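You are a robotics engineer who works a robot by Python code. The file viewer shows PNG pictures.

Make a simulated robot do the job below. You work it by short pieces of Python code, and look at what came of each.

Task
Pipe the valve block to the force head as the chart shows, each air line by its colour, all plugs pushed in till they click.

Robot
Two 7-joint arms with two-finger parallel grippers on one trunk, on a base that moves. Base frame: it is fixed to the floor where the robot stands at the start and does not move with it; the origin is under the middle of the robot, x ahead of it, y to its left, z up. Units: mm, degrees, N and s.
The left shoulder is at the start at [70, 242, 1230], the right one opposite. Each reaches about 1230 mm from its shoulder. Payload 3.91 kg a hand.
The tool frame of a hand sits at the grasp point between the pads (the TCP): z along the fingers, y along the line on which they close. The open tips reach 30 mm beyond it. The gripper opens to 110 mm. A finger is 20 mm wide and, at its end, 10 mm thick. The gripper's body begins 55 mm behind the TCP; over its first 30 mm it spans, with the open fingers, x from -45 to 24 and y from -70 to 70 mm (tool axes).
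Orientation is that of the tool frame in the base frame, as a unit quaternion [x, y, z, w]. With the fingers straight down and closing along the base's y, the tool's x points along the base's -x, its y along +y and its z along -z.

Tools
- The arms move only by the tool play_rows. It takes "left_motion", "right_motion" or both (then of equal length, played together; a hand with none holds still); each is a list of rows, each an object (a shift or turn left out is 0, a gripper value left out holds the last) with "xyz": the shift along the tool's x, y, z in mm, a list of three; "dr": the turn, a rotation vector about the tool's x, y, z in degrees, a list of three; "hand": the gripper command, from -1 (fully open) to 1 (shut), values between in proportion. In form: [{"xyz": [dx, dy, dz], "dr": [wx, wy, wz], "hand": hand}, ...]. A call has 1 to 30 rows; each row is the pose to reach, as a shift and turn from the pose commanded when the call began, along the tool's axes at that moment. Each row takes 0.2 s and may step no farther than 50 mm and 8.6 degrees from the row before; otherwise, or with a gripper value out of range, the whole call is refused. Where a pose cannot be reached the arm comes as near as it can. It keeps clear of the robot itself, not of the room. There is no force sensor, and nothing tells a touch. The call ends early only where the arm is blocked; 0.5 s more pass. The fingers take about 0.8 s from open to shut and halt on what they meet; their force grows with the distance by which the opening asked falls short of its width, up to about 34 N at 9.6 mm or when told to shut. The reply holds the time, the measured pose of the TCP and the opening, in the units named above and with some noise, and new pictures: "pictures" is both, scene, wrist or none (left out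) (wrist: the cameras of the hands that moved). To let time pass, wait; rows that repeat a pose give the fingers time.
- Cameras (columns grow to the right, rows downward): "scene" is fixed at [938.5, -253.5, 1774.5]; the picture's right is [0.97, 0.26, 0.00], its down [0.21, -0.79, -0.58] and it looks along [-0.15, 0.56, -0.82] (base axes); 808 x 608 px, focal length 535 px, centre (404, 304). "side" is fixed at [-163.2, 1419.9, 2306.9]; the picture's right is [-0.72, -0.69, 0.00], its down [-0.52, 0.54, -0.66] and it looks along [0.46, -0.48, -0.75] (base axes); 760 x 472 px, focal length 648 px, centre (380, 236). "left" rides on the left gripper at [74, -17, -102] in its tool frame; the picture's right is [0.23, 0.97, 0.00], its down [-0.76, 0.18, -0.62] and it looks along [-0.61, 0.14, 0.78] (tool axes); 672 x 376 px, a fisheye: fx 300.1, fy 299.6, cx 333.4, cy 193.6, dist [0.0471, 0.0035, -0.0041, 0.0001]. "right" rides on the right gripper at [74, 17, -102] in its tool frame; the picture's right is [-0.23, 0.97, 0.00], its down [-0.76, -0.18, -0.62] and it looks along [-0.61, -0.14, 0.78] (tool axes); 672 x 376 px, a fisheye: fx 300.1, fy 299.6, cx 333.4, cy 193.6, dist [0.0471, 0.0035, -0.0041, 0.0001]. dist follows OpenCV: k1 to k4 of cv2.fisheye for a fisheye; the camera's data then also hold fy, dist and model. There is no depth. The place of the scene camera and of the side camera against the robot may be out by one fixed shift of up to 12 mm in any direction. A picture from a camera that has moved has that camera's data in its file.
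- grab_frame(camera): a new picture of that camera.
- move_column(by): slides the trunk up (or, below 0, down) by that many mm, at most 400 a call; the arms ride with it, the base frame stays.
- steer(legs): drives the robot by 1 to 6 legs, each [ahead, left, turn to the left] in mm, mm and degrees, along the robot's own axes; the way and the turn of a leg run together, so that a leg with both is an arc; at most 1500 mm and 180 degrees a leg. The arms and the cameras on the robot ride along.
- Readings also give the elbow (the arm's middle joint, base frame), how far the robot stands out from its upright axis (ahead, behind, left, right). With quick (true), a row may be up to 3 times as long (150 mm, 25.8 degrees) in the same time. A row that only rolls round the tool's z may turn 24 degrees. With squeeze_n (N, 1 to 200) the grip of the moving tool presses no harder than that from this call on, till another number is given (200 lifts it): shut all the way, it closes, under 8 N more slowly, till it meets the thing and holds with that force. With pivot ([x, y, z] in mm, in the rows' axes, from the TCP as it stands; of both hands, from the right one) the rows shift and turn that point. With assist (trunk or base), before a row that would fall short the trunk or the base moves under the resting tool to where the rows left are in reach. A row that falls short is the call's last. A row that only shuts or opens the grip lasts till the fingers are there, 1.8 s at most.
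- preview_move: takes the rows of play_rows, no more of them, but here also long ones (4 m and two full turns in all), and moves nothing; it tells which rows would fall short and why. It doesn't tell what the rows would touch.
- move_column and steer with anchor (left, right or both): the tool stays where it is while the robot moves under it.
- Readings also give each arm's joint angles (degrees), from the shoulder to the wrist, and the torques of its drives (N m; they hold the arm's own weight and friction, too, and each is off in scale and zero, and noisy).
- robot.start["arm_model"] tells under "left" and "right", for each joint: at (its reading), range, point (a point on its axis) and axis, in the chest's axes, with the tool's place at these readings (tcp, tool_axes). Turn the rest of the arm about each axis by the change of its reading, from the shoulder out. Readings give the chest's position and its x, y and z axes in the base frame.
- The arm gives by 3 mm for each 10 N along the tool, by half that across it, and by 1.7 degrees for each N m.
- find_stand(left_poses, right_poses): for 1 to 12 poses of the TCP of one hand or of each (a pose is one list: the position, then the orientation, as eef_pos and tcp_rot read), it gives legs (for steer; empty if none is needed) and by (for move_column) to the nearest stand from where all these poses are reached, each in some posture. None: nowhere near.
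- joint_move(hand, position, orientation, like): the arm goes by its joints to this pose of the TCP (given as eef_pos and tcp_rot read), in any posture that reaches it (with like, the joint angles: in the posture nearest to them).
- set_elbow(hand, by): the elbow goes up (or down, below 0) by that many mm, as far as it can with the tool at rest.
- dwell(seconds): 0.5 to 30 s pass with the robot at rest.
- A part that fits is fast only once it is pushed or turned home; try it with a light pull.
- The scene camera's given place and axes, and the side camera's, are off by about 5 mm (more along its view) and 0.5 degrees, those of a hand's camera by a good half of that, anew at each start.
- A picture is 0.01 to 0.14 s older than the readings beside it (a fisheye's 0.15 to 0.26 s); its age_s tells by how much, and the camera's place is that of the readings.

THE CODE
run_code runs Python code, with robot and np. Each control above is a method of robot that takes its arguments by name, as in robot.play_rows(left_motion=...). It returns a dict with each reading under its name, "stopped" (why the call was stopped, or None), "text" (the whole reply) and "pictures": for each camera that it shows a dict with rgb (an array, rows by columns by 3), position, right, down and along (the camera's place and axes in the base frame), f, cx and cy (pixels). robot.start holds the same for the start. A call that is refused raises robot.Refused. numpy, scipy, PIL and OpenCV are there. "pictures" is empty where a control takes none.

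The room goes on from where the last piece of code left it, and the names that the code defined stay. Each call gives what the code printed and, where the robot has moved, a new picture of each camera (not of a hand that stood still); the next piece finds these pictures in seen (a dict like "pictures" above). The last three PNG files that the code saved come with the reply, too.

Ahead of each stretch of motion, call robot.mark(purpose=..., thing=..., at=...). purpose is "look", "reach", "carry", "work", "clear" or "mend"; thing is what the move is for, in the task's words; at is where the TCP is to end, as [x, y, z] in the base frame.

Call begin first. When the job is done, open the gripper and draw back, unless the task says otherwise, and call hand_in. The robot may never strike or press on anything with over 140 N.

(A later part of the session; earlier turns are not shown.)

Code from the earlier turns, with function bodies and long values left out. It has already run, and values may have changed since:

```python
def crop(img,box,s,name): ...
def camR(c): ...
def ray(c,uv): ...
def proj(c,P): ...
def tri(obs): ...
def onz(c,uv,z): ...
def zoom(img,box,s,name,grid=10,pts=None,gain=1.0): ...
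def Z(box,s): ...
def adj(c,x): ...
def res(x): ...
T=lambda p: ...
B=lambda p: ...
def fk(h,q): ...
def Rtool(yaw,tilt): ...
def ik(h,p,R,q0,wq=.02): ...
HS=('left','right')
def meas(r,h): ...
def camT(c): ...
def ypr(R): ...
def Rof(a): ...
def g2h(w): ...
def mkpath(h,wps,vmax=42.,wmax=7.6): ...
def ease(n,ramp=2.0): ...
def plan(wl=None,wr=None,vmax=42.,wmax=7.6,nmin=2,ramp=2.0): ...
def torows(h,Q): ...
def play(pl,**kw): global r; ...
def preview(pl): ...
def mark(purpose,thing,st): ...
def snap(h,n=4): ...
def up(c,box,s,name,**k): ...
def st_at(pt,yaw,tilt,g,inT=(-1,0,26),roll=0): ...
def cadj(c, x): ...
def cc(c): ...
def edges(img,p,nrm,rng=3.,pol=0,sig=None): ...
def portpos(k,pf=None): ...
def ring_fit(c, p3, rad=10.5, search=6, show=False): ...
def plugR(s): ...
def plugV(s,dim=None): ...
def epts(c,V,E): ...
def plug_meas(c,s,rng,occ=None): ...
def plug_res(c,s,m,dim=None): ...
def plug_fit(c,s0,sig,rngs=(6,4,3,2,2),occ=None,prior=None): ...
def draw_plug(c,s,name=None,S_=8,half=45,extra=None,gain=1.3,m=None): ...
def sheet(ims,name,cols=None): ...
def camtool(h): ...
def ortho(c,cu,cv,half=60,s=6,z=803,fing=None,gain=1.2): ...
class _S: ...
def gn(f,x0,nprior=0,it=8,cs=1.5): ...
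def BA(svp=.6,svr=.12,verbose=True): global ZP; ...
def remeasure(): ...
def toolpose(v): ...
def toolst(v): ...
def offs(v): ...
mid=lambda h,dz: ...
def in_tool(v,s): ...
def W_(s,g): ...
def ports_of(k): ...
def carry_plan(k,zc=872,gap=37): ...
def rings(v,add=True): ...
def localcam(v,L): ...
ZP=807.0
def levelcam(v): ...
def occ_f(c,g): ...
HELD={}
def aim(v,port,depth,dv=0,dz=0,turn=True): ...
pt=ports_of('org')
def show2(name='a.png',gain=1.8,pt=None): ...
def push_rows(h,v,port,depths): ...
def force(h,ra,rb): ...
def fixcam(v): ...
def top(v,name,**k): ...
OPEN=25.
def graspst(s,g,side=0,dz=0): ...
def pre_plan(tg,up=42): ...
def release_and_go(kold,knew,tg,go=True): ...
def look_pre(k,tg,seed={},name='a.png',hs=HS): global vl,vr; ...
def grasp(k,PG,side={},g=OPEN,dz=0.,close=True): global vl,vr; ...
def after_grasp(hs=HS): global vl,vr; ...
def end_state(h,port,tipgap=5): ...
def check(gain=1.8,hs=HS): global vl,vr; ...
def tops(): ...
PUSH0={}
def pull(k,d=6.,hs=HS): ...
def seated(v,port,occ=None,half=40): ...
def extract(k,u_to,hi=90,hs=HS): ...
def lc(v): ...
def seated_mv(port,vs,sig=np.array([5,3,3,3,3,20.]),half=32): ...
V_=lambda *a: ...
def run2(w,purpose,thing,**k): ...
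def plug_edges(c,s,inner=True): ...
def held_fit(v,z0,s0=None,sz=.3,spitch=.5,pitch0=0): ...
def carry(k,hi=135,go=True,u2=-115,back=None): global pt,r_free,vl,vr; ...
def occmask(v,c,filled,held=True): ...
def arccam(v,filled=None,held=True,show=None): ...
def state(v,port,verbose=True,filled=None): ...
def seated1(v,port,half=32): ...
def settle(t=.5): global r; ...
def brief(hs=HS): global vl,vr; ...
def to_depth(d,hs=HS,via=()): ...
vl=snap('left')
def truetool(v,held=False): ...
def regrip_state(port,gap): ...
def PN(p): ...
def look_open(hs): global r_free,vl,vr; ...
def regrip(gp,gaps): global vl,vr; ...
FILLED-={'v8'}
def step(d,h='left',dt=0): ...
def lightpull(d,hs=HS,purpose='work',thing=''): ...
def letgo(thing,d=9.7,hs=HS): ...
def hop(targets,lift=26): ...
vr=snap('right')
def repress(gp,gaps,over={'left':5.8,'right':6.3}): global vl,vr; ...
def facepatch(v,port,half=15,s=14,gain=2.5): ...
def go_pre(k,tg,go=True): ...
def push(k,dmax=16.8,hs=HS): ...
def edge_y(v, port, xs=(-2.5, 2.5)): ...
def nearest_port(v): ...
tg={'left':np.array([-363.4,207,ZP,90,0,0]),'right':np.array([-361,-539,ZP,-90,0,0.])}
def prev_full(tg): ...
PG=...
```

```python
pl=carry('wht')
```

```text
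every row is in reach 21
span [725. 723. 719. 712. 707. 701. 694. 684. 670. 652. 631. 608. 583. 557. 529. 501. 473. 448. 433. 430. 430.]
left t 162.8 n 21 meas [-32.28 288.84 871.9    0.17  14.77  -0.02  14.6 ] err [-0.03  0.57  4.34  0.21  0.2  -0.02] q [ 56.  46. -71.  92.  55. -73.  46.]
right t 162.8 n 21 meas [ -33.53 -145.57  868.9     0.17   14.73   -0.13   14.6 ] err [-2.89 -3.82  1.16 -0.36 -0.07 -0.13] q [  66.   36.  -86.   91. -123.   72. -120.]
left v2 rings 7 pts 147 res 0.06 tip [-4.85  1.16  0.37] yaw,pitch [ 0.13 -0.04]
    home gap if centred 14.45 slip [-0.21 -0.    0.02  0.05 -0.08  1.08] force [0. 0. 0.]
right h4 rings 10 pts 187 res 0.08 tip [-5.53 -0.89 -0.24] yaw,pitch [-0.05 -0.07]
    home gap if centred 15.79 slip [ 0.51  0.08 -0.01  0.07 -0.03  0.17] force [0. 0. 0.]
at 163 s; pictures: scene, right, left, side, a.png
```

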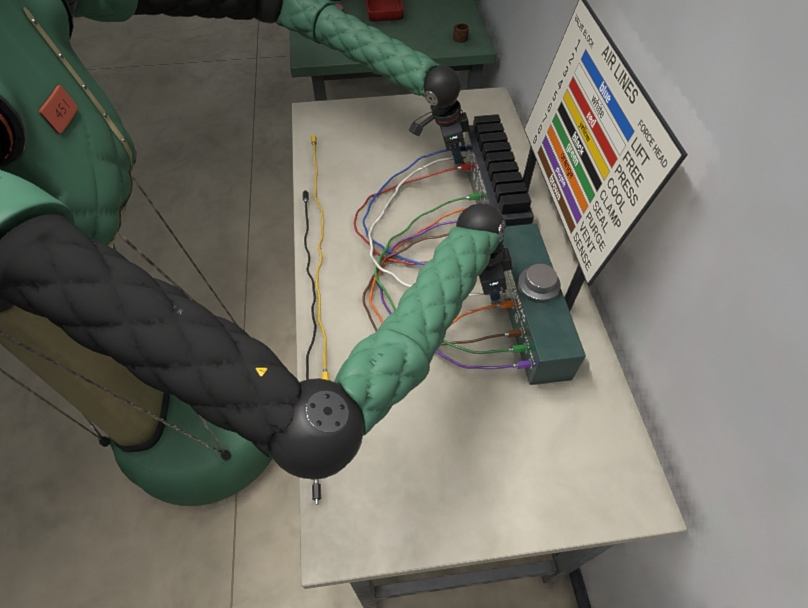

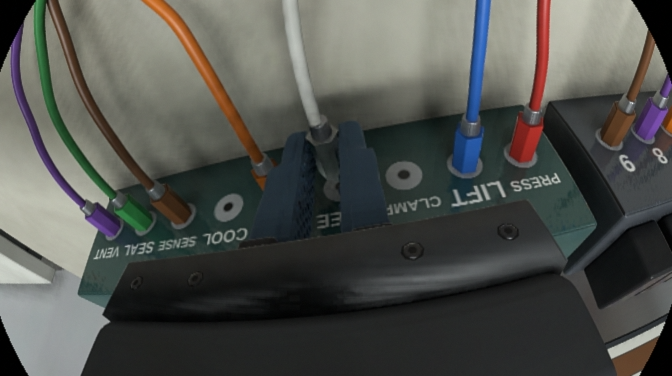

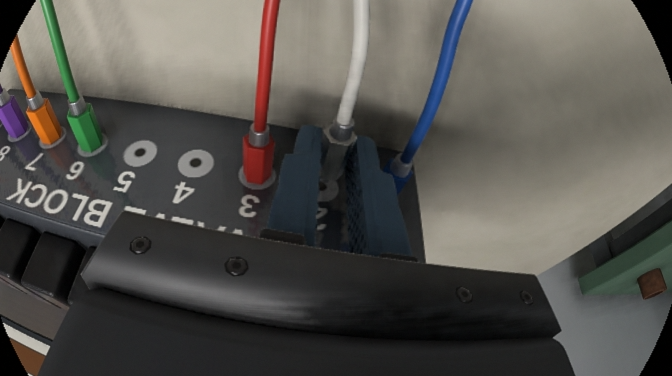

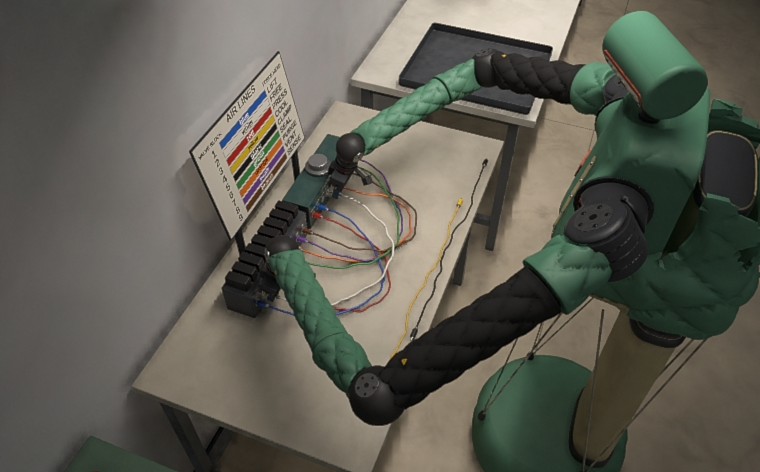

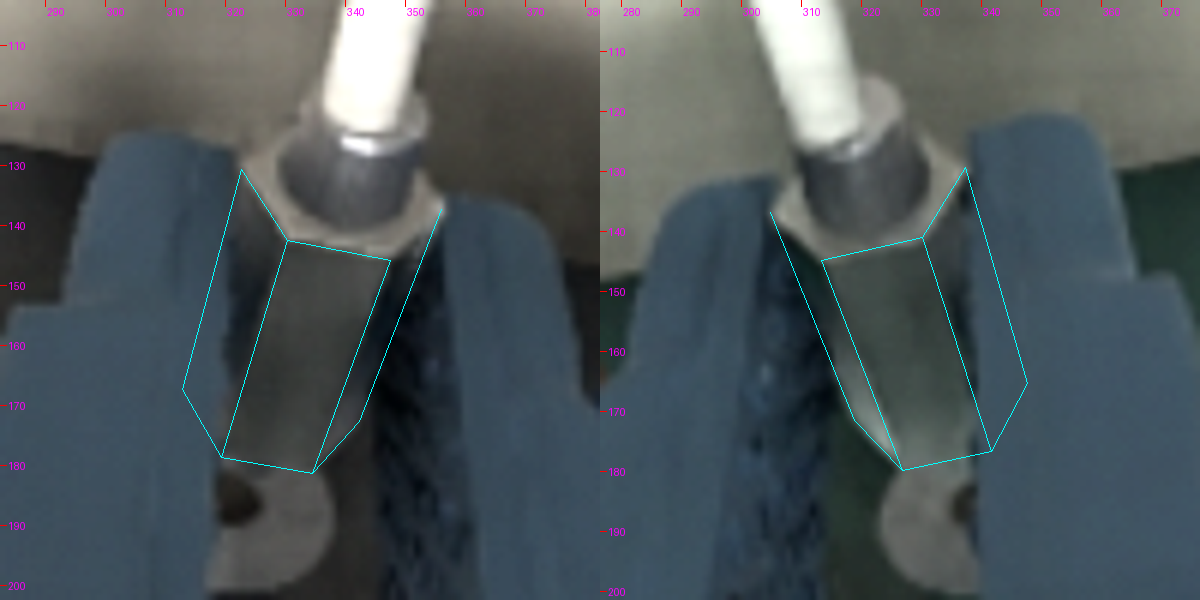

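```python
push('wht',dmax=16.5); print(edge_y(vl,'v2',(-2,2)),edge_y(vr,'h4',(-2,2)))
print({p:edge_y(vl,p,(-2,2)) for p in ('v3','v6','v7','v8')},{p:edge_y(vr,p,(-2,2)) for p in ('h1','h2','h7','h8','h9','v9','v8')})
sheet([seated1(vl,p,26) for p in ('v3','v6','v7','v8')]+[seated1(vr,p,26) for p in ('h1','h2','h7','h8')],'c.png',4)
```

```text
left v2 rings 7 pts 147 res 0.06 tip [-4.85  1.16  0.37] yaw,pitch [ 0.13 -0.04]
right h4 rings 10 pts 187 res 0.08 tip [-5.53 -0.89 -0.24] yaw,pitch [-0.05 -0.07]
left t 164.6 n 8 meas [-15.87 288.24 870.5    0.01  14.33   0.21  14.6 ] err [-4.95  1.06  3.33  0.18 -0.66  0.21] q [ 56.  44. -71.  88.  56. -73.  44.]
right t 164.6 n 8 meas [ -17.14 -142.81  869.6     0.63   14.18   -0.07   14.6 ] err [-8.5  -1.91  1.66  0.05 -1.09 -0.07] q [  66.   34.  -86.   88. -122.   71. -123.]
  left t 164.6 cmd depth 16.5 depth 10.97 lat [ 0.09 -0.39] ang [-0.13 -0.44] gap -0.54 slip -0.16 F [19.  -3.9 -0.1] u -15.9
  right t 164.6 cmd depth 16.5 depth 9.61 lat [-0.01  0.28] ang [ 0.27 -0.62] gap 0.09 slip 0.33 F [25.2  2.8 -3.7] u -17.1
6.92 6.96
{'v3': 6.35, 'v6': 6.39, 'v7': 6.39, 'v8': 6.17} {'h1': 6.25, 'h2': 6.53, 'h7': 6.46, 'h8': 6.66, 'h9': 6.51, 'v9': 6.7, 'v8': 6.44}
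183 v3 front [-0.45 -0.12 -0.04] [ 0.07  1.75 -1.46] score 34.3 0.19
183 v6 front [-0.38  0.33  0.22] [ 0.53  3.24 -1.64] score 36.6 0.21
183 v7 front [-0.74  0.17  0.14] [1.06 2.38 2.25] score 34.5 0.25
183 v8 front [ 0.01 -0.07 -0.27] [-0.11  0.94  5.5 ] score 25.9 0.11
184 h1 front [-0.69 -0.3   0.22] [-1.14  2.93  3.36] score 30.2 0.22
184 h2 front [ 0.03 -0.03 -0.12] [-0.61  1.62  2.28] score 38.5 0.12
184 h7 front [-0.5   0.37  0.46] [3.47 3.36 1.15] score 28.6 0.27
184 h8 front [ 0.17 -0.04 -0.08] [ 2.03  0.99 -1.28] score 41.4 0.17
at 165 s; pictures: scene, right, left, side, a.png, c.png
```

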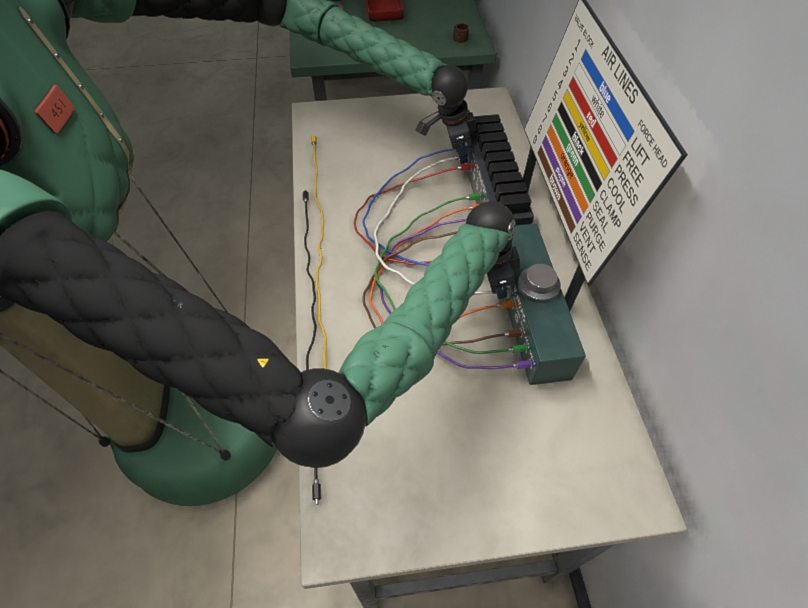

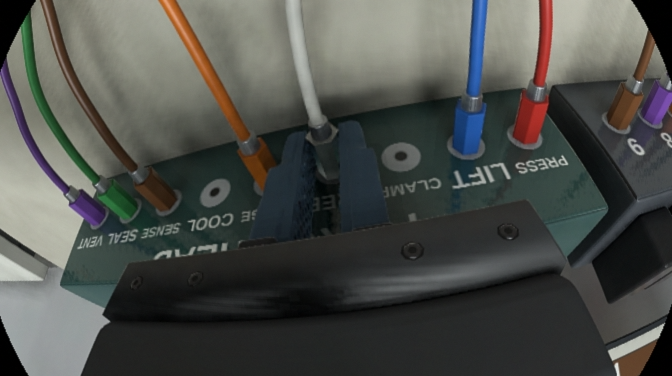

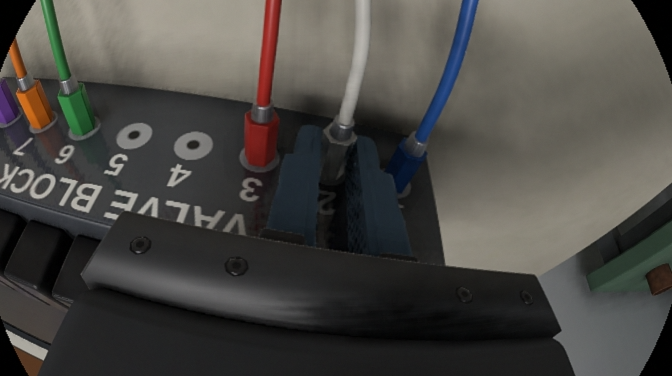

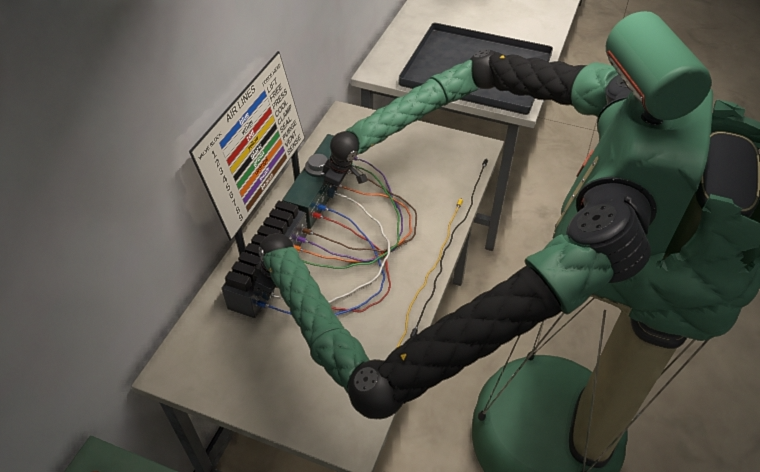

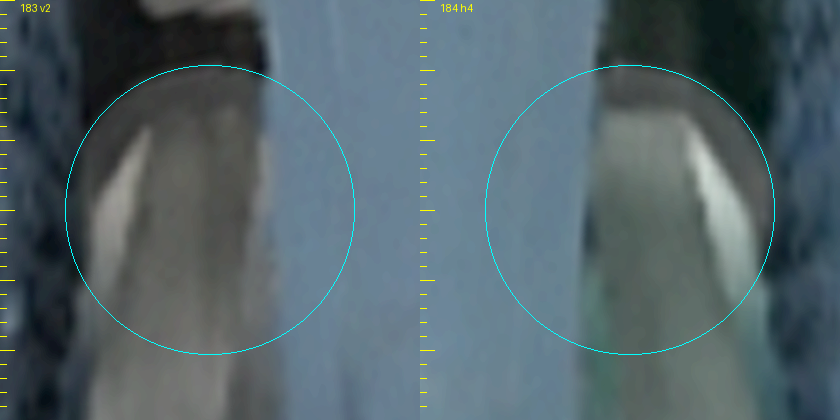

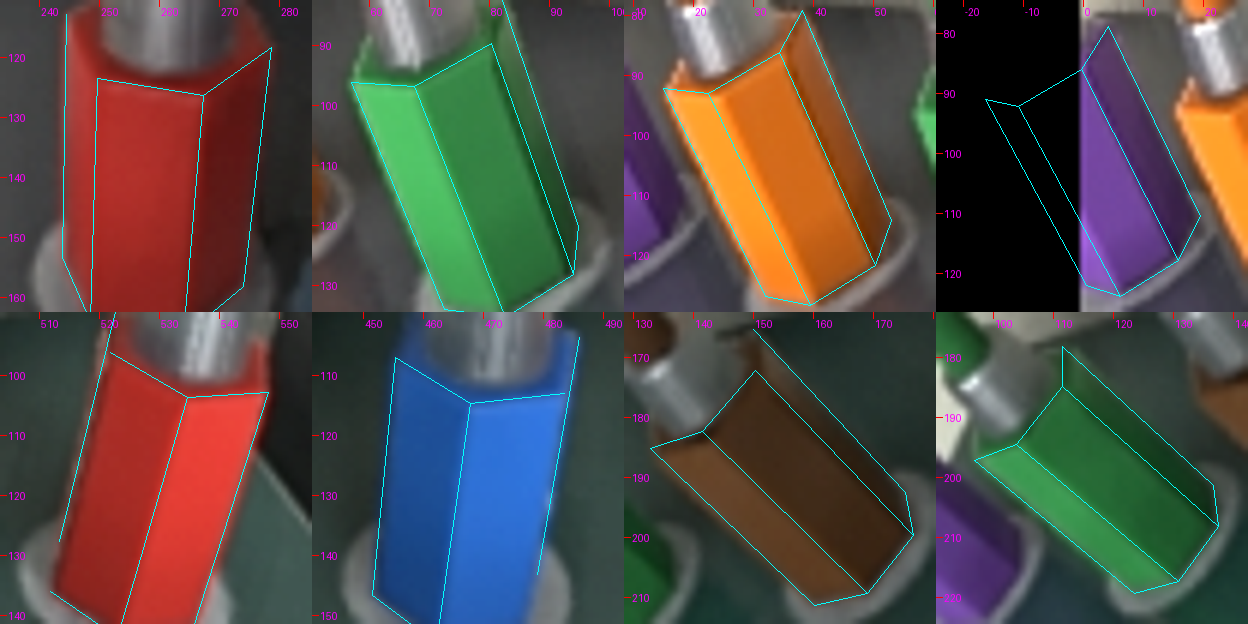

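```python
lightpull({'left':8.6,'right':7.1},HS,'work','the white plugs'); print(edge_y(vl,'v2',(-2,2)),edge_y(vr,'h4',(-2,2)))
```

```text
left t 165.5 n 4 meas [-16.13 288.13 870.3    0.13  14.84   0.33  14.6 ] err [2.69 0.95 3.13 0.3  0.23 0.33] q [ 56.  45. -71.  90.  55. -73.  45.]
right t 165.5 n 4 meas [ -17.55 -142.75  869.1     0.51   15.01    0.01   14.6 ] err [ 0.49 -1.85  1.16 -0.07  0.13  0.01] q [  66.   35.  -86.   89. -123.   71. -122.]
  left t 165.5 cmd depth 8.6 depth 11.02 lat [ 0.09 -0.32] ang [0.18 0.17] gap -0.67 slip -0.22 F [-6.9 -5.8  2.7] u -16.1
  right t 165.5 cmd depth 7.1 depth 9.61 lat [-0.02  0.32] ang [0.19 0.12] gap 0.03 slip 0.34 F [ 0.6  1.6 -1.4] u -17.6
7.03 6.88
at 166 s; pictures: scene, side
```

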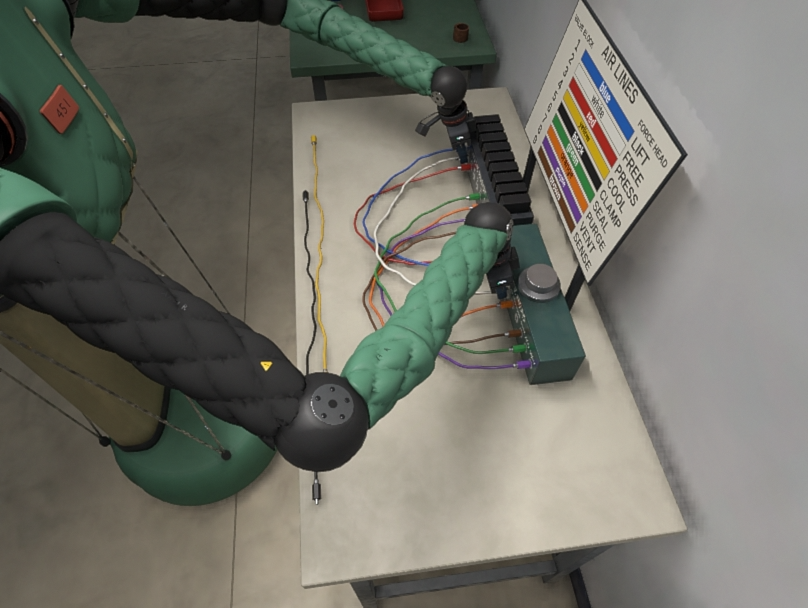

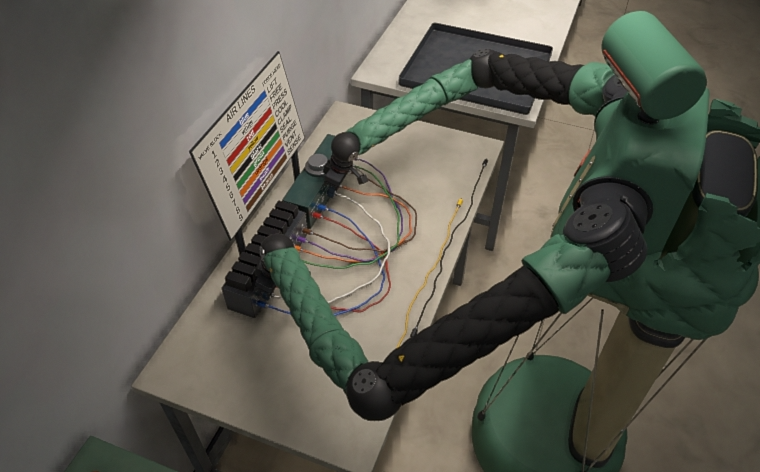

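```python
def letgo(thing,d=9.7,hs=HS):
    D=d if isinstance(d,dict) else {h:d for h in hs}
    pl={h:np.array([PUSH0[h]+[D[h],0,0,0,0,0,0],W_(PUSH0[h]+[D[h],0,0,0,0,0,0],OPEN)]) for h in hs}
    mark('clear','let go of '+thing,pl[hs[-1]][-1]); play(pl)
    for h in hs: FILLED.add(pt[h])
letgo('the white plugs',{'left':10.6,'right':9.}); gp=look_open(HS); print(edge_y(vl,'v2',(-2,2)),edge_y(vr,'h4',(-2,2)))
tops()
tg={'left':np.array([-397,461,ZP,90,0,0]),'right':np.array([-399,-287,ZP,-90,0,0.])}
prev_full(tg)
```

```text
left t 166.6 n 2 meas [-18.36 286.67 870.3   -0.21  14.9    0.12  24.5 ] err [-1.54 -0.51  3.13 -0.04  0.29  0.12] q [ 56.  45. -71.  90.  55. -73.  44.]
right t 166.6 n 2 meas [ -17.19 -143.98  868.9     0.51   15.01    0.01   24.7 ] err [-1.05 -3.08  0.96 -0.07  0.13  0.01] q [  66.   35.  -86.   89. -123.   71. -122.]
187 v2 front [ 0.9   0.13 -0.39] [0.3  0.24 0.27] score 27.3 0.21
left grip point against port [-12.11  -2.36   2.24] [-0.26 14.86  0.21]
188 h4 front [ 0.65  0.01 -0.36] [ 0.12  0.37 -1.23] score 28.6 0.22
right grip point against port [-13.11  -0.37   0.24] [ 0.52 15.09 -0.08]
6.72 6.61
every row is in reach
at 167 s; pictures: scene, right, left, side, a.png, b.png
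```

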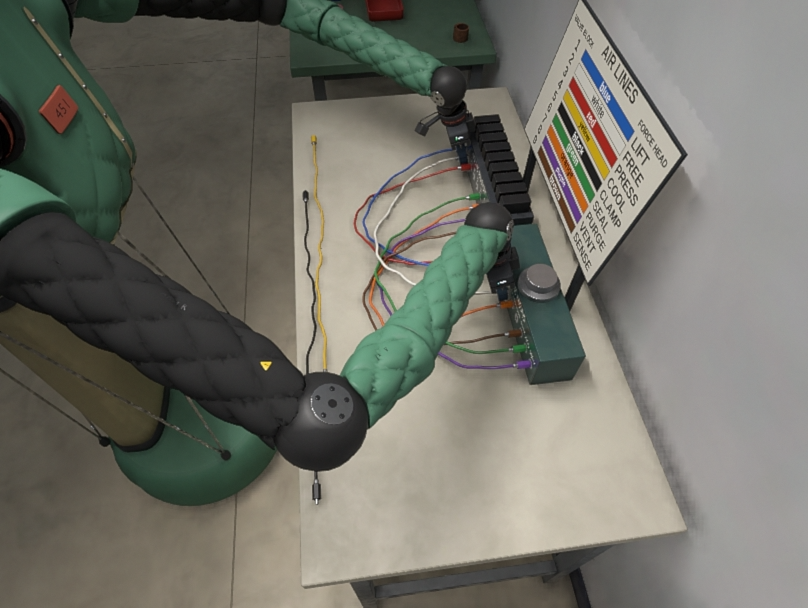

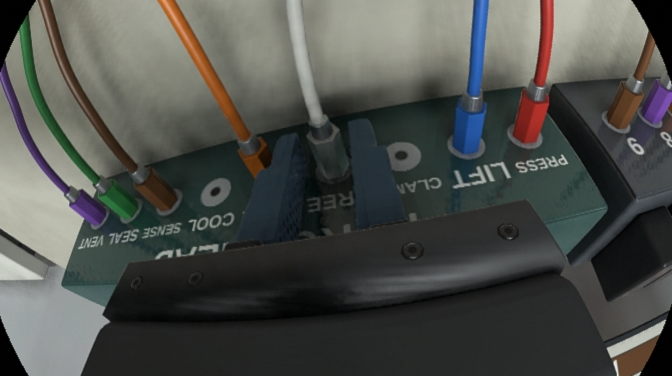

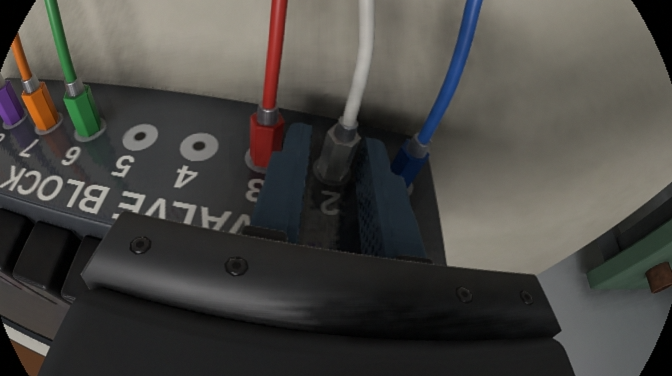

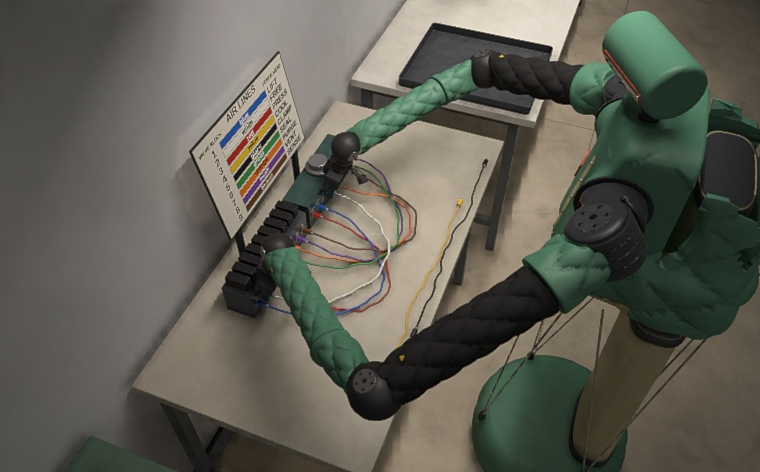

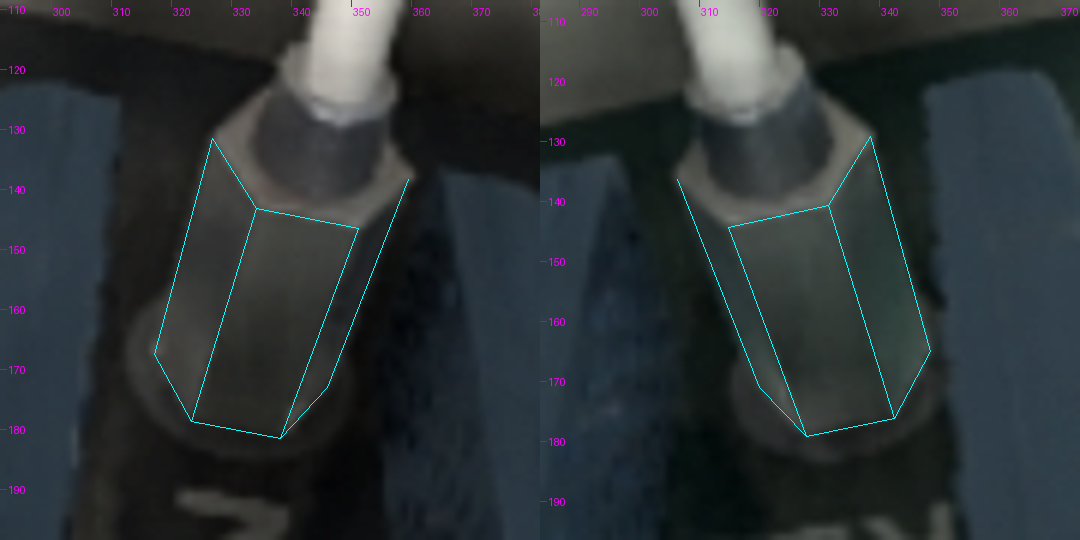

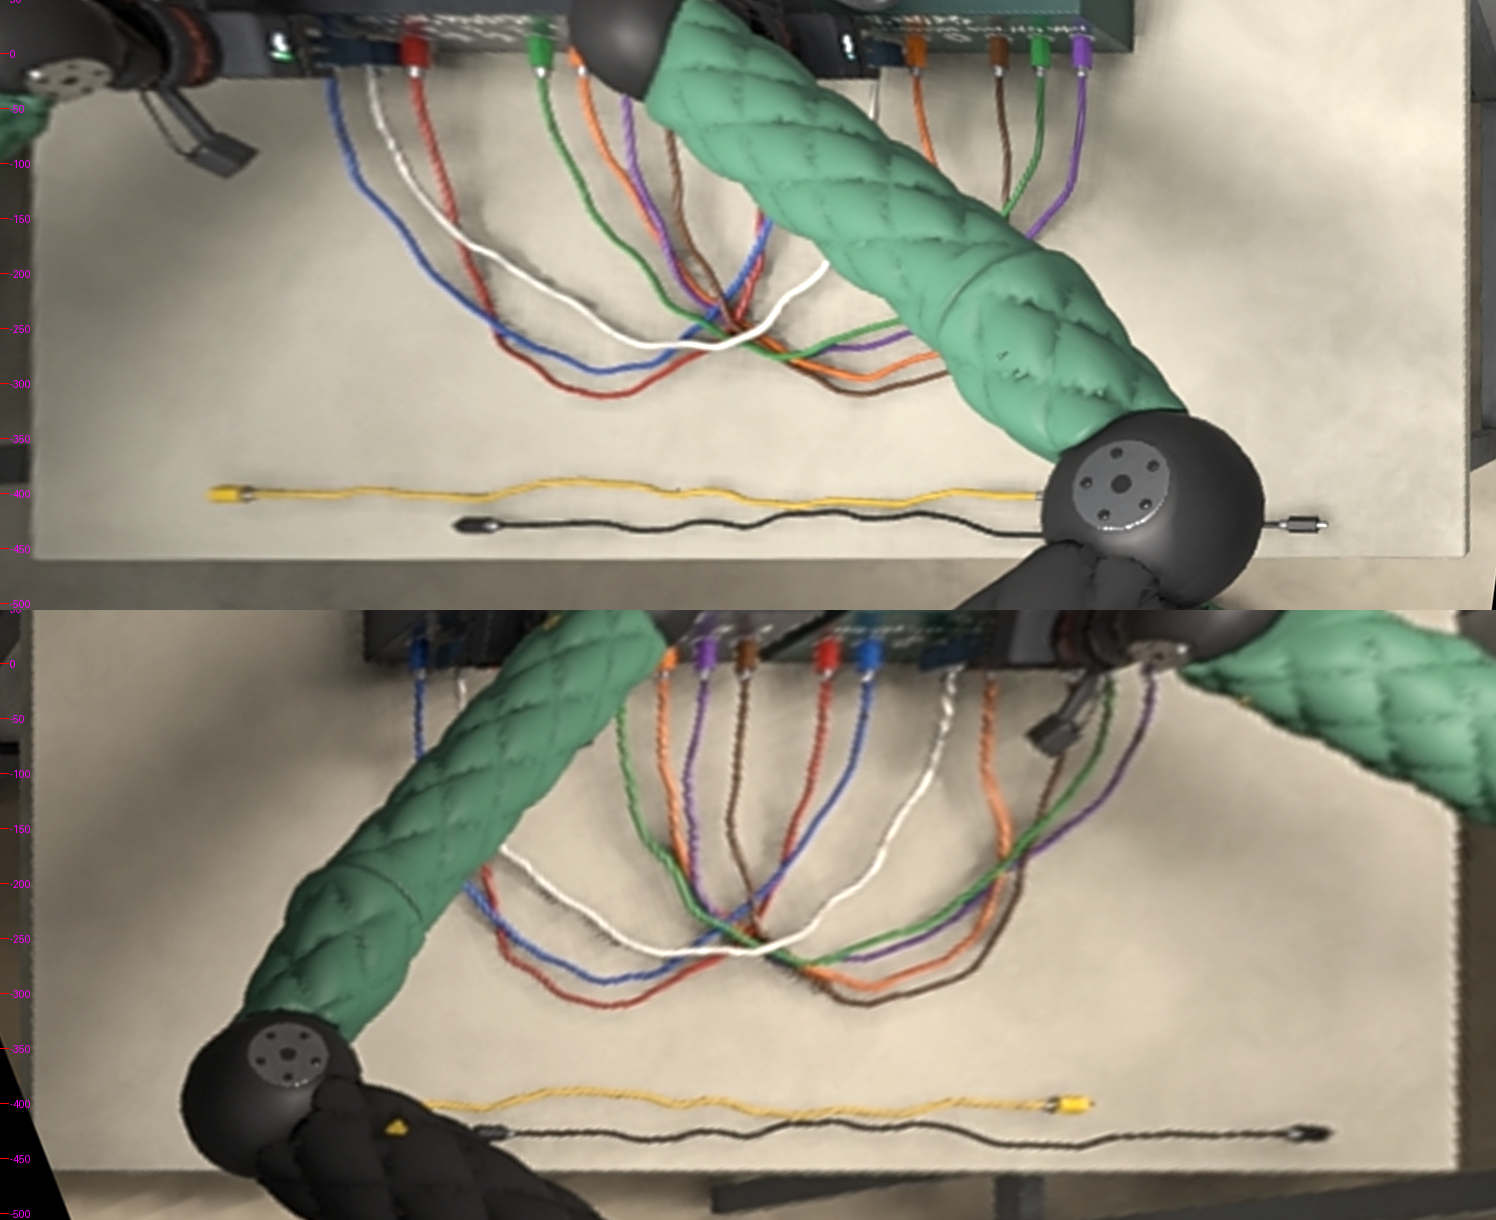

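```python
if go_pre('yel',tg): PG=look_pre('yel',tg)
```

```text
every row is in reach 16
left t 170.3 n 16 meas [-397.19  450.29  873.     90.09   14.95   -0.24   24.5 ] err [-1.39 -1.58  1.99  0.09 -0.05 -0.24] q [ 33.  77. -66. 128.  51. -85. 145.]
right t 170.3 n 16 meas [-399.05 -276.33  875.5   -90.21   14.76    0.09   24.7 ] err [-2.85 -0.86  2.99 -0.21 -0.24  0.09] q [  46.   59.  -80.  131. -130.   98.  -18.]
left plug [-396.88  457.74  807.     89.74    0.01    0.  ] score 43.2 0.14 offs [-2.23 -1.01  3.22  0.08 -0.29 -0.19] [-1.39 -1.58  1.99  0.09 -0.05 -0.24]
right plug [-396.64 -285.9   807.    -89.53    0.01    0.01] score 38.3 0.18 offs [-3.08 -0.64  1.98 -0.14 -0.16  0.06] [-2.85 -0.86  2.99 -0.21 -0.24  0.09]
at 170 s; pictures: scene, right, left, side, a.png
```

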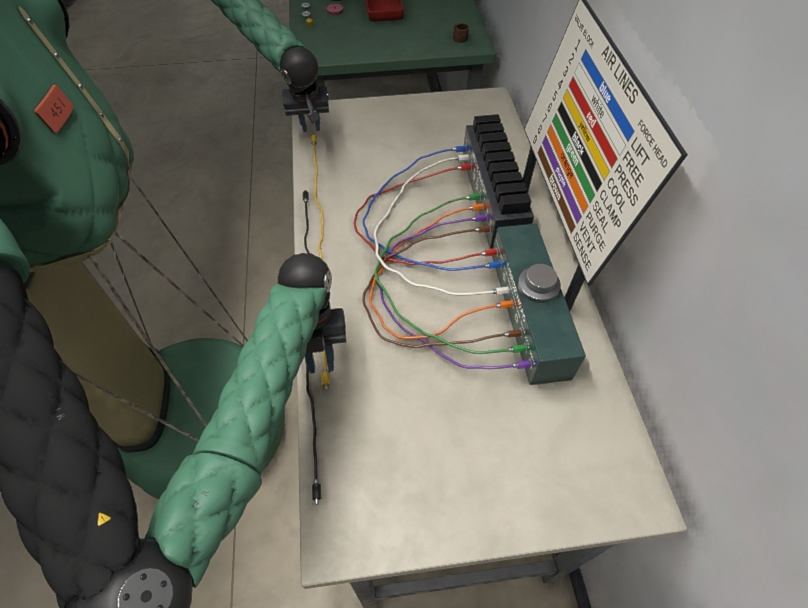

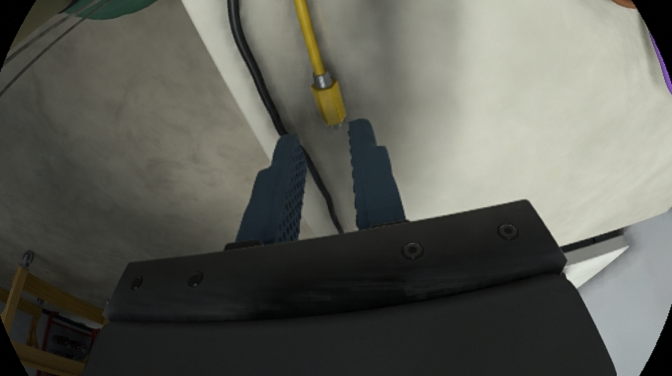

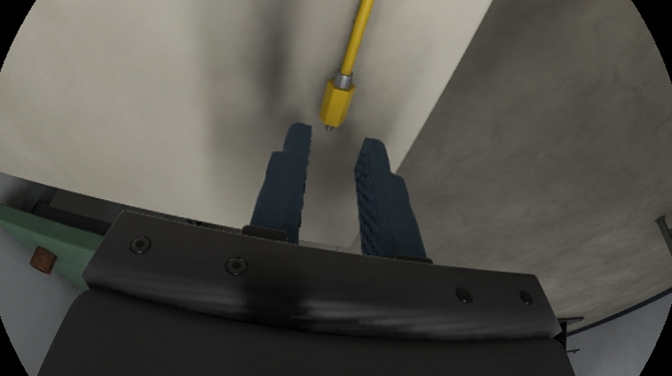

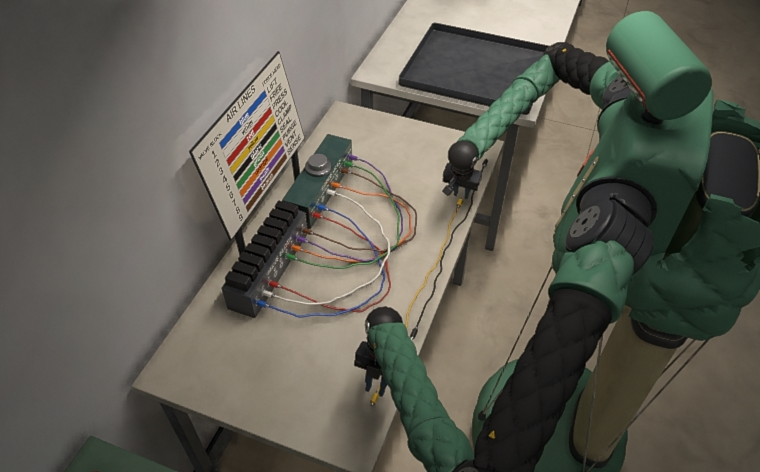

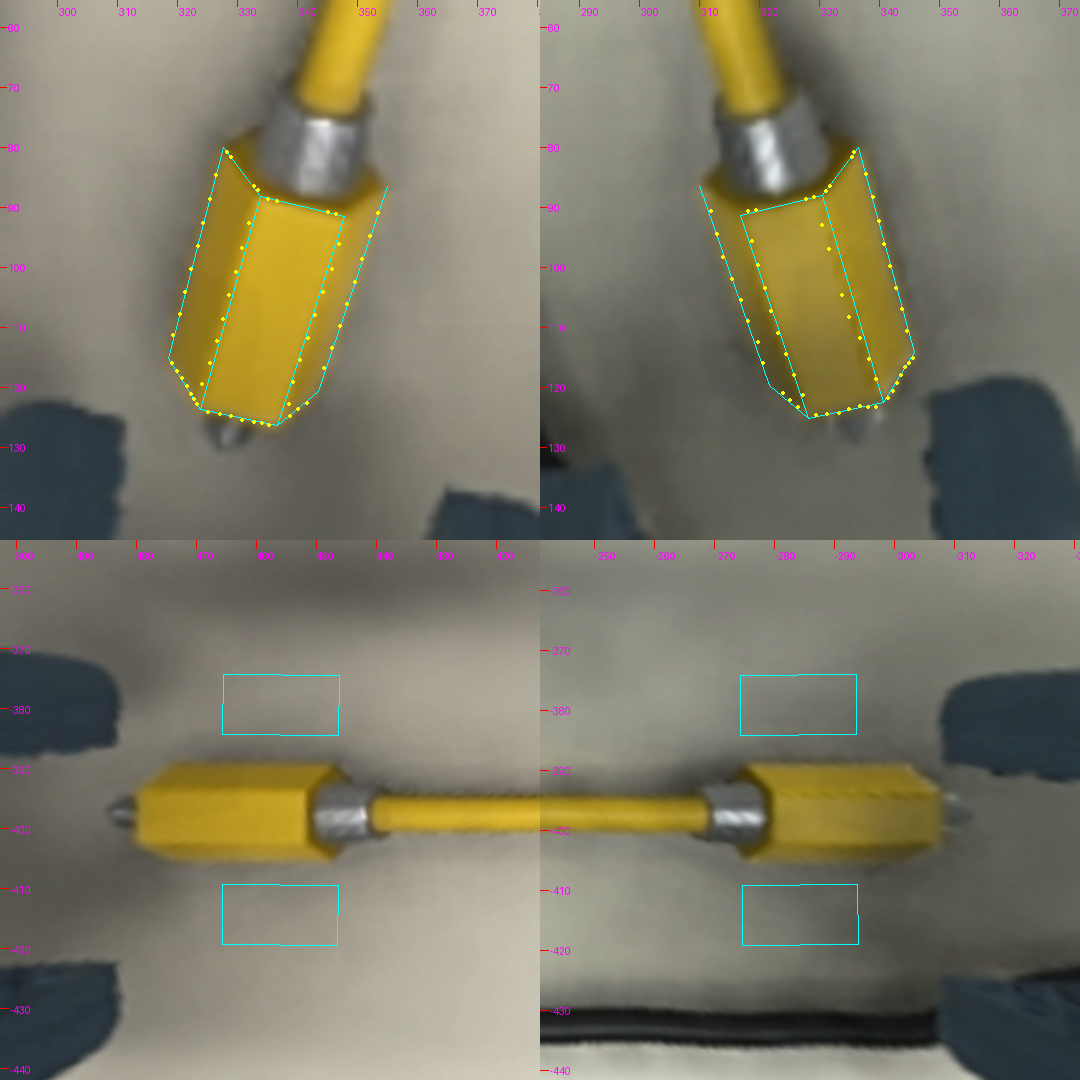

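```python
grasp('yel',PG,dz=.3)
```

```text
left t 172.3 n 8 meas [-396.38  449.64  833.1    89.71   15.12    0.2    14.7 ] err [-1.68  0.41  3.29  0.05 -0.05 -0.02] q [ 31.  74. -67. 125.  48. -83. 145.]
right t 172.3 n 8 meas [-396.19 -275.68  831.7   -89.6    14.88   -0.18   14.5 ] err [-2.55  0.06  1.77 -0.25 -0.32 -0.11] q [  44.   58.  -81.  128. -134.   95.  -19.]
left tcp z 832.55 held [  7.37  -0.17 -25.16   0.34  -0.19   1.1 ] 0.15 34
right tcp z 831.45 held [  8.59   0.06 -23.67  -0.09   0.01  -0.42] 0.16 28
at 172 s; pictures: scene, right, left, side, a.png
```

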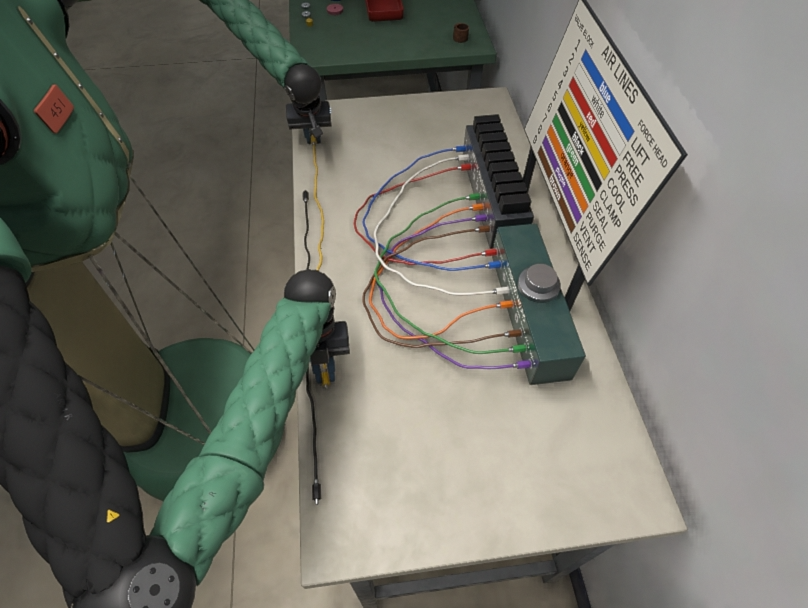

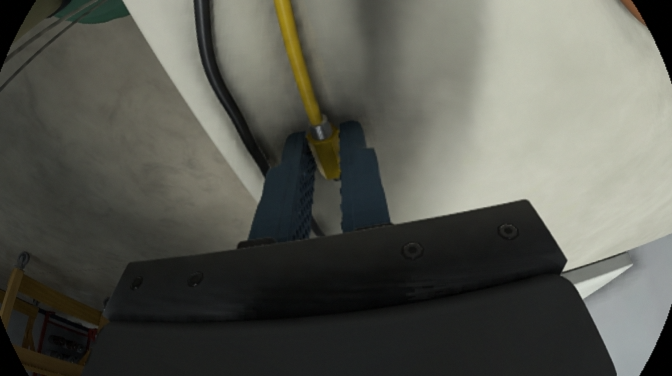

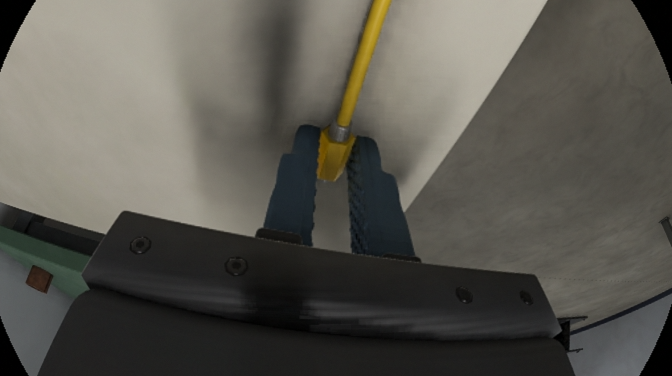

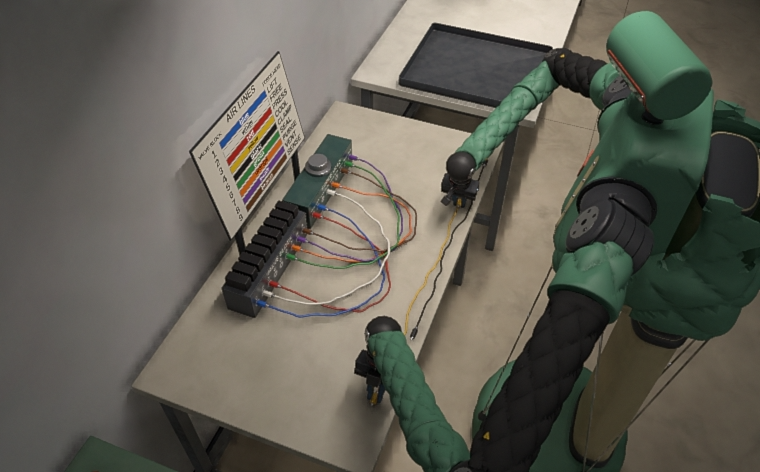

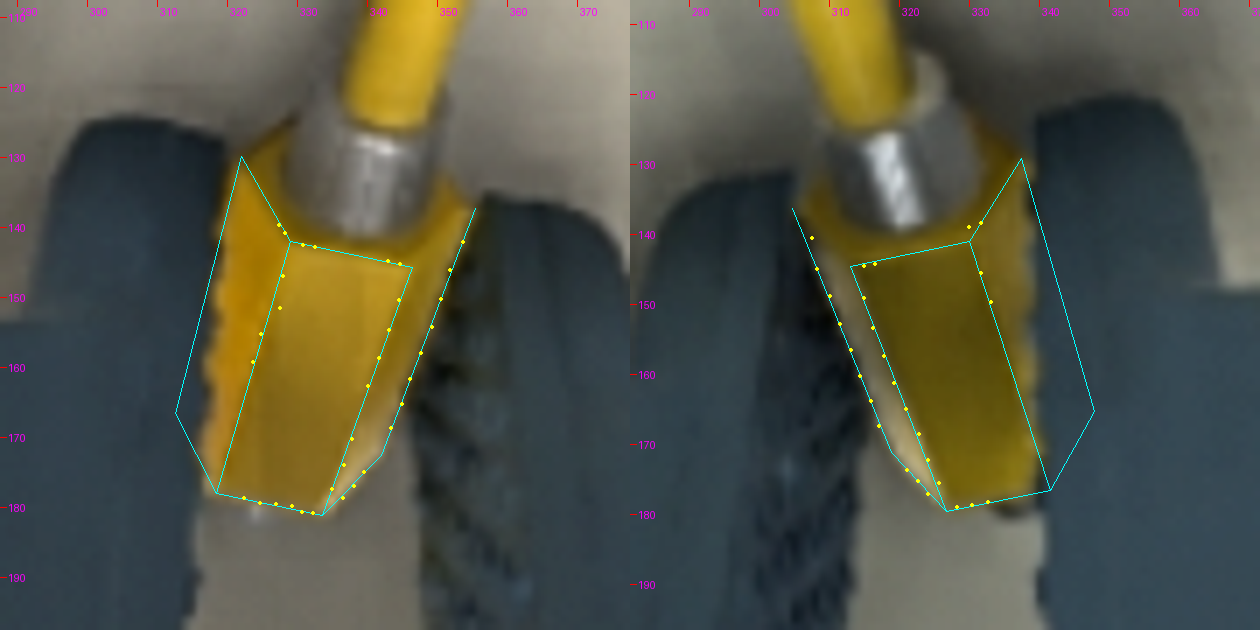

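```python
pl=carry('yel')
```

```text
every row is in reach 20
span [724. 722. 718. 713. 707. 700. 691. 677. 656. 632. 607. 583. 559. 532. 504. 476. 449. 433. 431. 430.]
left t 177.2 n 20 meas [-32.98 216.55 871.1   -0.35  15.17   0.32  14.7 ] err [-1.08 -0.08  3.7   0.02  0.23  0.32] q [ 57.  41. -73.  92.  53. -75.  51.]
right t 177.2 n 20 meas [ -32.08 -214.74  867.7     0.49   14.69    0.19   14.5 ] err [-2.13 -0.89  0.36  0.03 -0.3   0.19] q [  64.   41.  -84.   92. -123.   70. -126.]
left v4 rings 8 pts 162 res 0.06 tip [-6.09 -2.17  0.1 ] yaw,pitch [-0.05 -0.15]
    home gap if centred 15.98 slip [ 0.54  0.2  -0.04  0.1  -0.36 -2.12] force [0. 0. 0.]
right h6 rings 8 pts 157 res 0.07 tip [-5.52 -0.21 -0.19] yaw,pitch [ 0.29 -0.19]
    home gap if centred 15.74 slip [ 0.1   0.09 -0.04 -0.37 -0.01  0.61] force [0. 0. 0.]
at 177 s; pictures: scene, right, left, side, a.png
```

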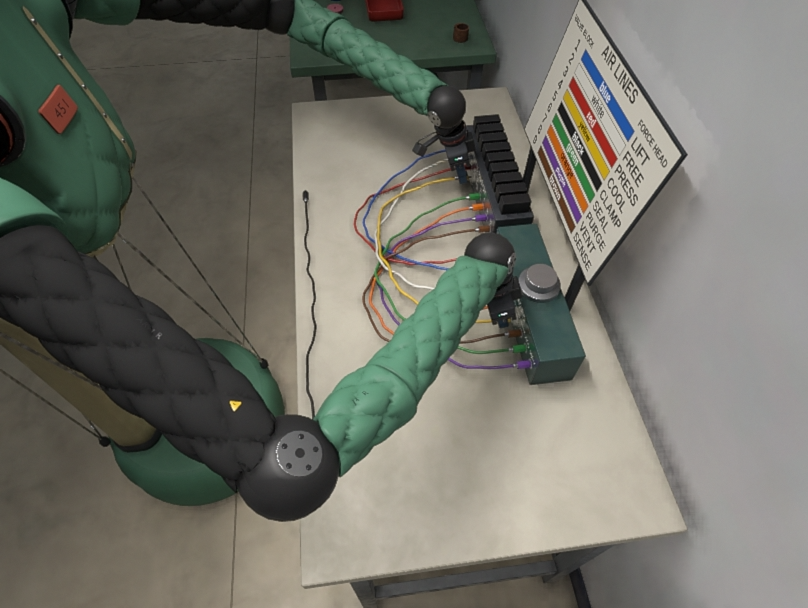

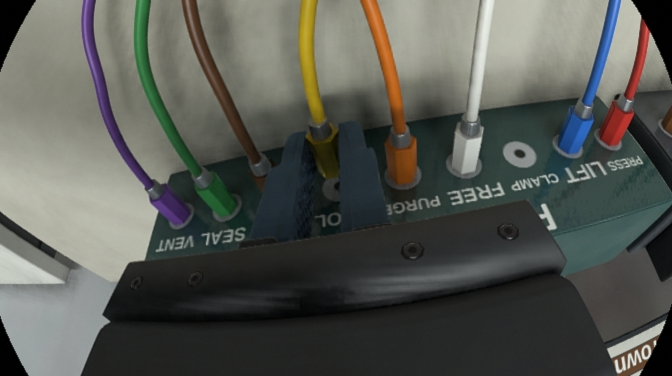

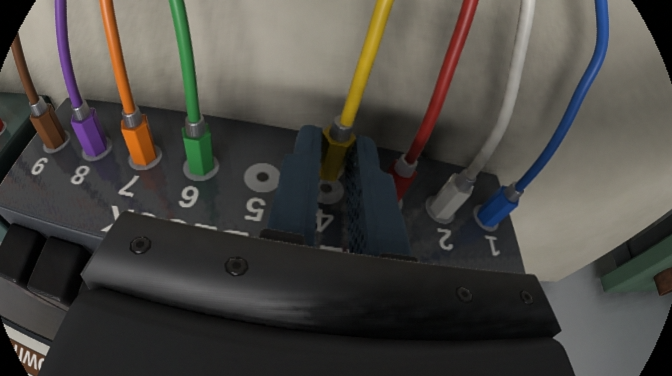

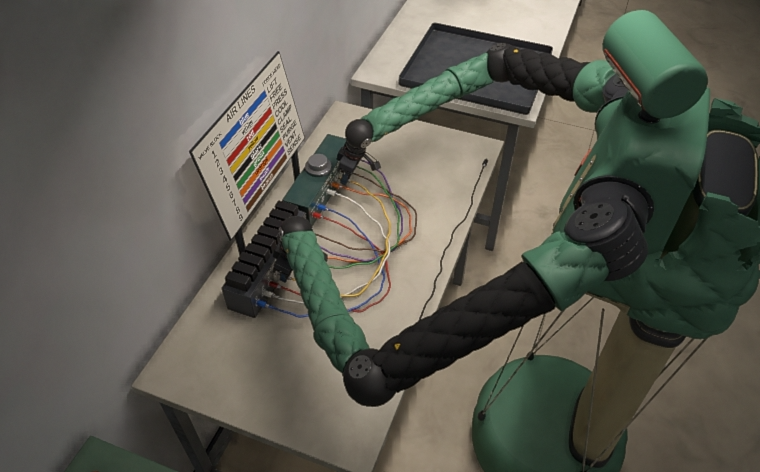

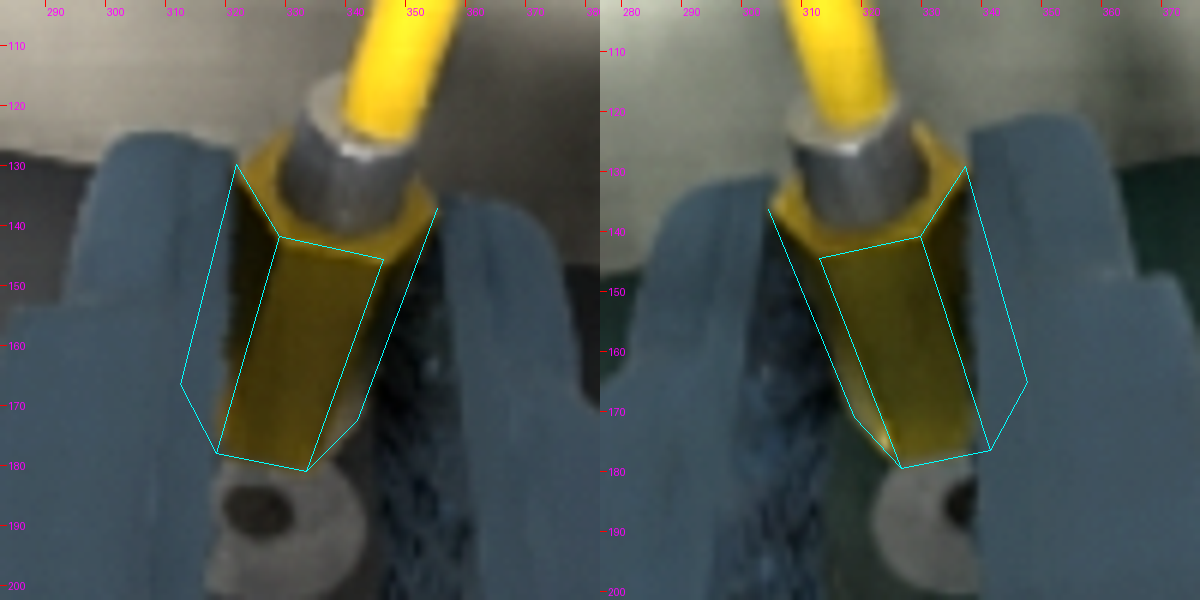

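```python
for h,v in (('left',vl),('right',vr)):
    s=held_fit(v,HELD[h][2],s0=HELD[h],pitch0=HELD[h][4])[0]; HELD[h]=(HELD[h]+s)/2; HELD[h][1]=s[1]
push('yel',dmax=16.4); print(edge_y(vl,'v4',(-2,2)),edge_y(vr,'h6',(-2,2)))
print({p:edge_y(vl,p,(-2,2)) for p in ('v1','v2','v6','v7','v8','v9')},{p:edge_y(vr,p,(-2,2)) for p in ('h1','h2','h4','h5','h8','h9')})
```

```text
left v4 rings 8 pts 162 res 0.06 tip [-5.82 -1.95  0.01] yaw,pitch [-0.   -0.33]
right h6 rings 8 pts 157 res 0.07 tip [-5.47 -0.19 -0.22] yaw,pitch [ 0.1  -0.19]
left t 179.0 n 8 meas [-17.55 217.   870.4   -0.36  14.44   0.23  14.7 ] err [-7.71 -1.58  3.18  0.01 -1.22  0.23] q [ 57.  39. -73.  89.  54. -75.  48.]
right t 179.0 n 8 meas [ -17.55 -217.27  870.7     0.38   14.56    0.11   14.5 ] err [-9.39 -3.67  3.25  0.03 -1.    0.11] q [  64.   40.  -83.   89. -122.   70. -128.]
  left t 179.0 cmd depth 16.4 depth 9.62 lat [ 0.13 -0.13] ang [-0.   -0.93] gap 0.52 slip 0.35 F [24.7  0.8 -1.1] u -17.5
  right t 179.0 cmd depth 16.4 depth 9.38 lat [0.15 0.54] ang [ 0.02 -0.47] gap 0.03 slip 0.09 F [23.   1.4 -3.1] u -17.6
6.7 6.84
{'v1': 6.72, 'v2': 6.5, 'v6': 6.43, 'v7': 6.23, 'v8': 6.53, 'v9': 6.74} {'h1': 6.23, 'h2': 6.59, 'h4': 6.48, 'h5': 6.36, 'h8': 6.88, 'h9': 6.87}
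at 179 s; pictures: scene, right, left, side, a.png
```

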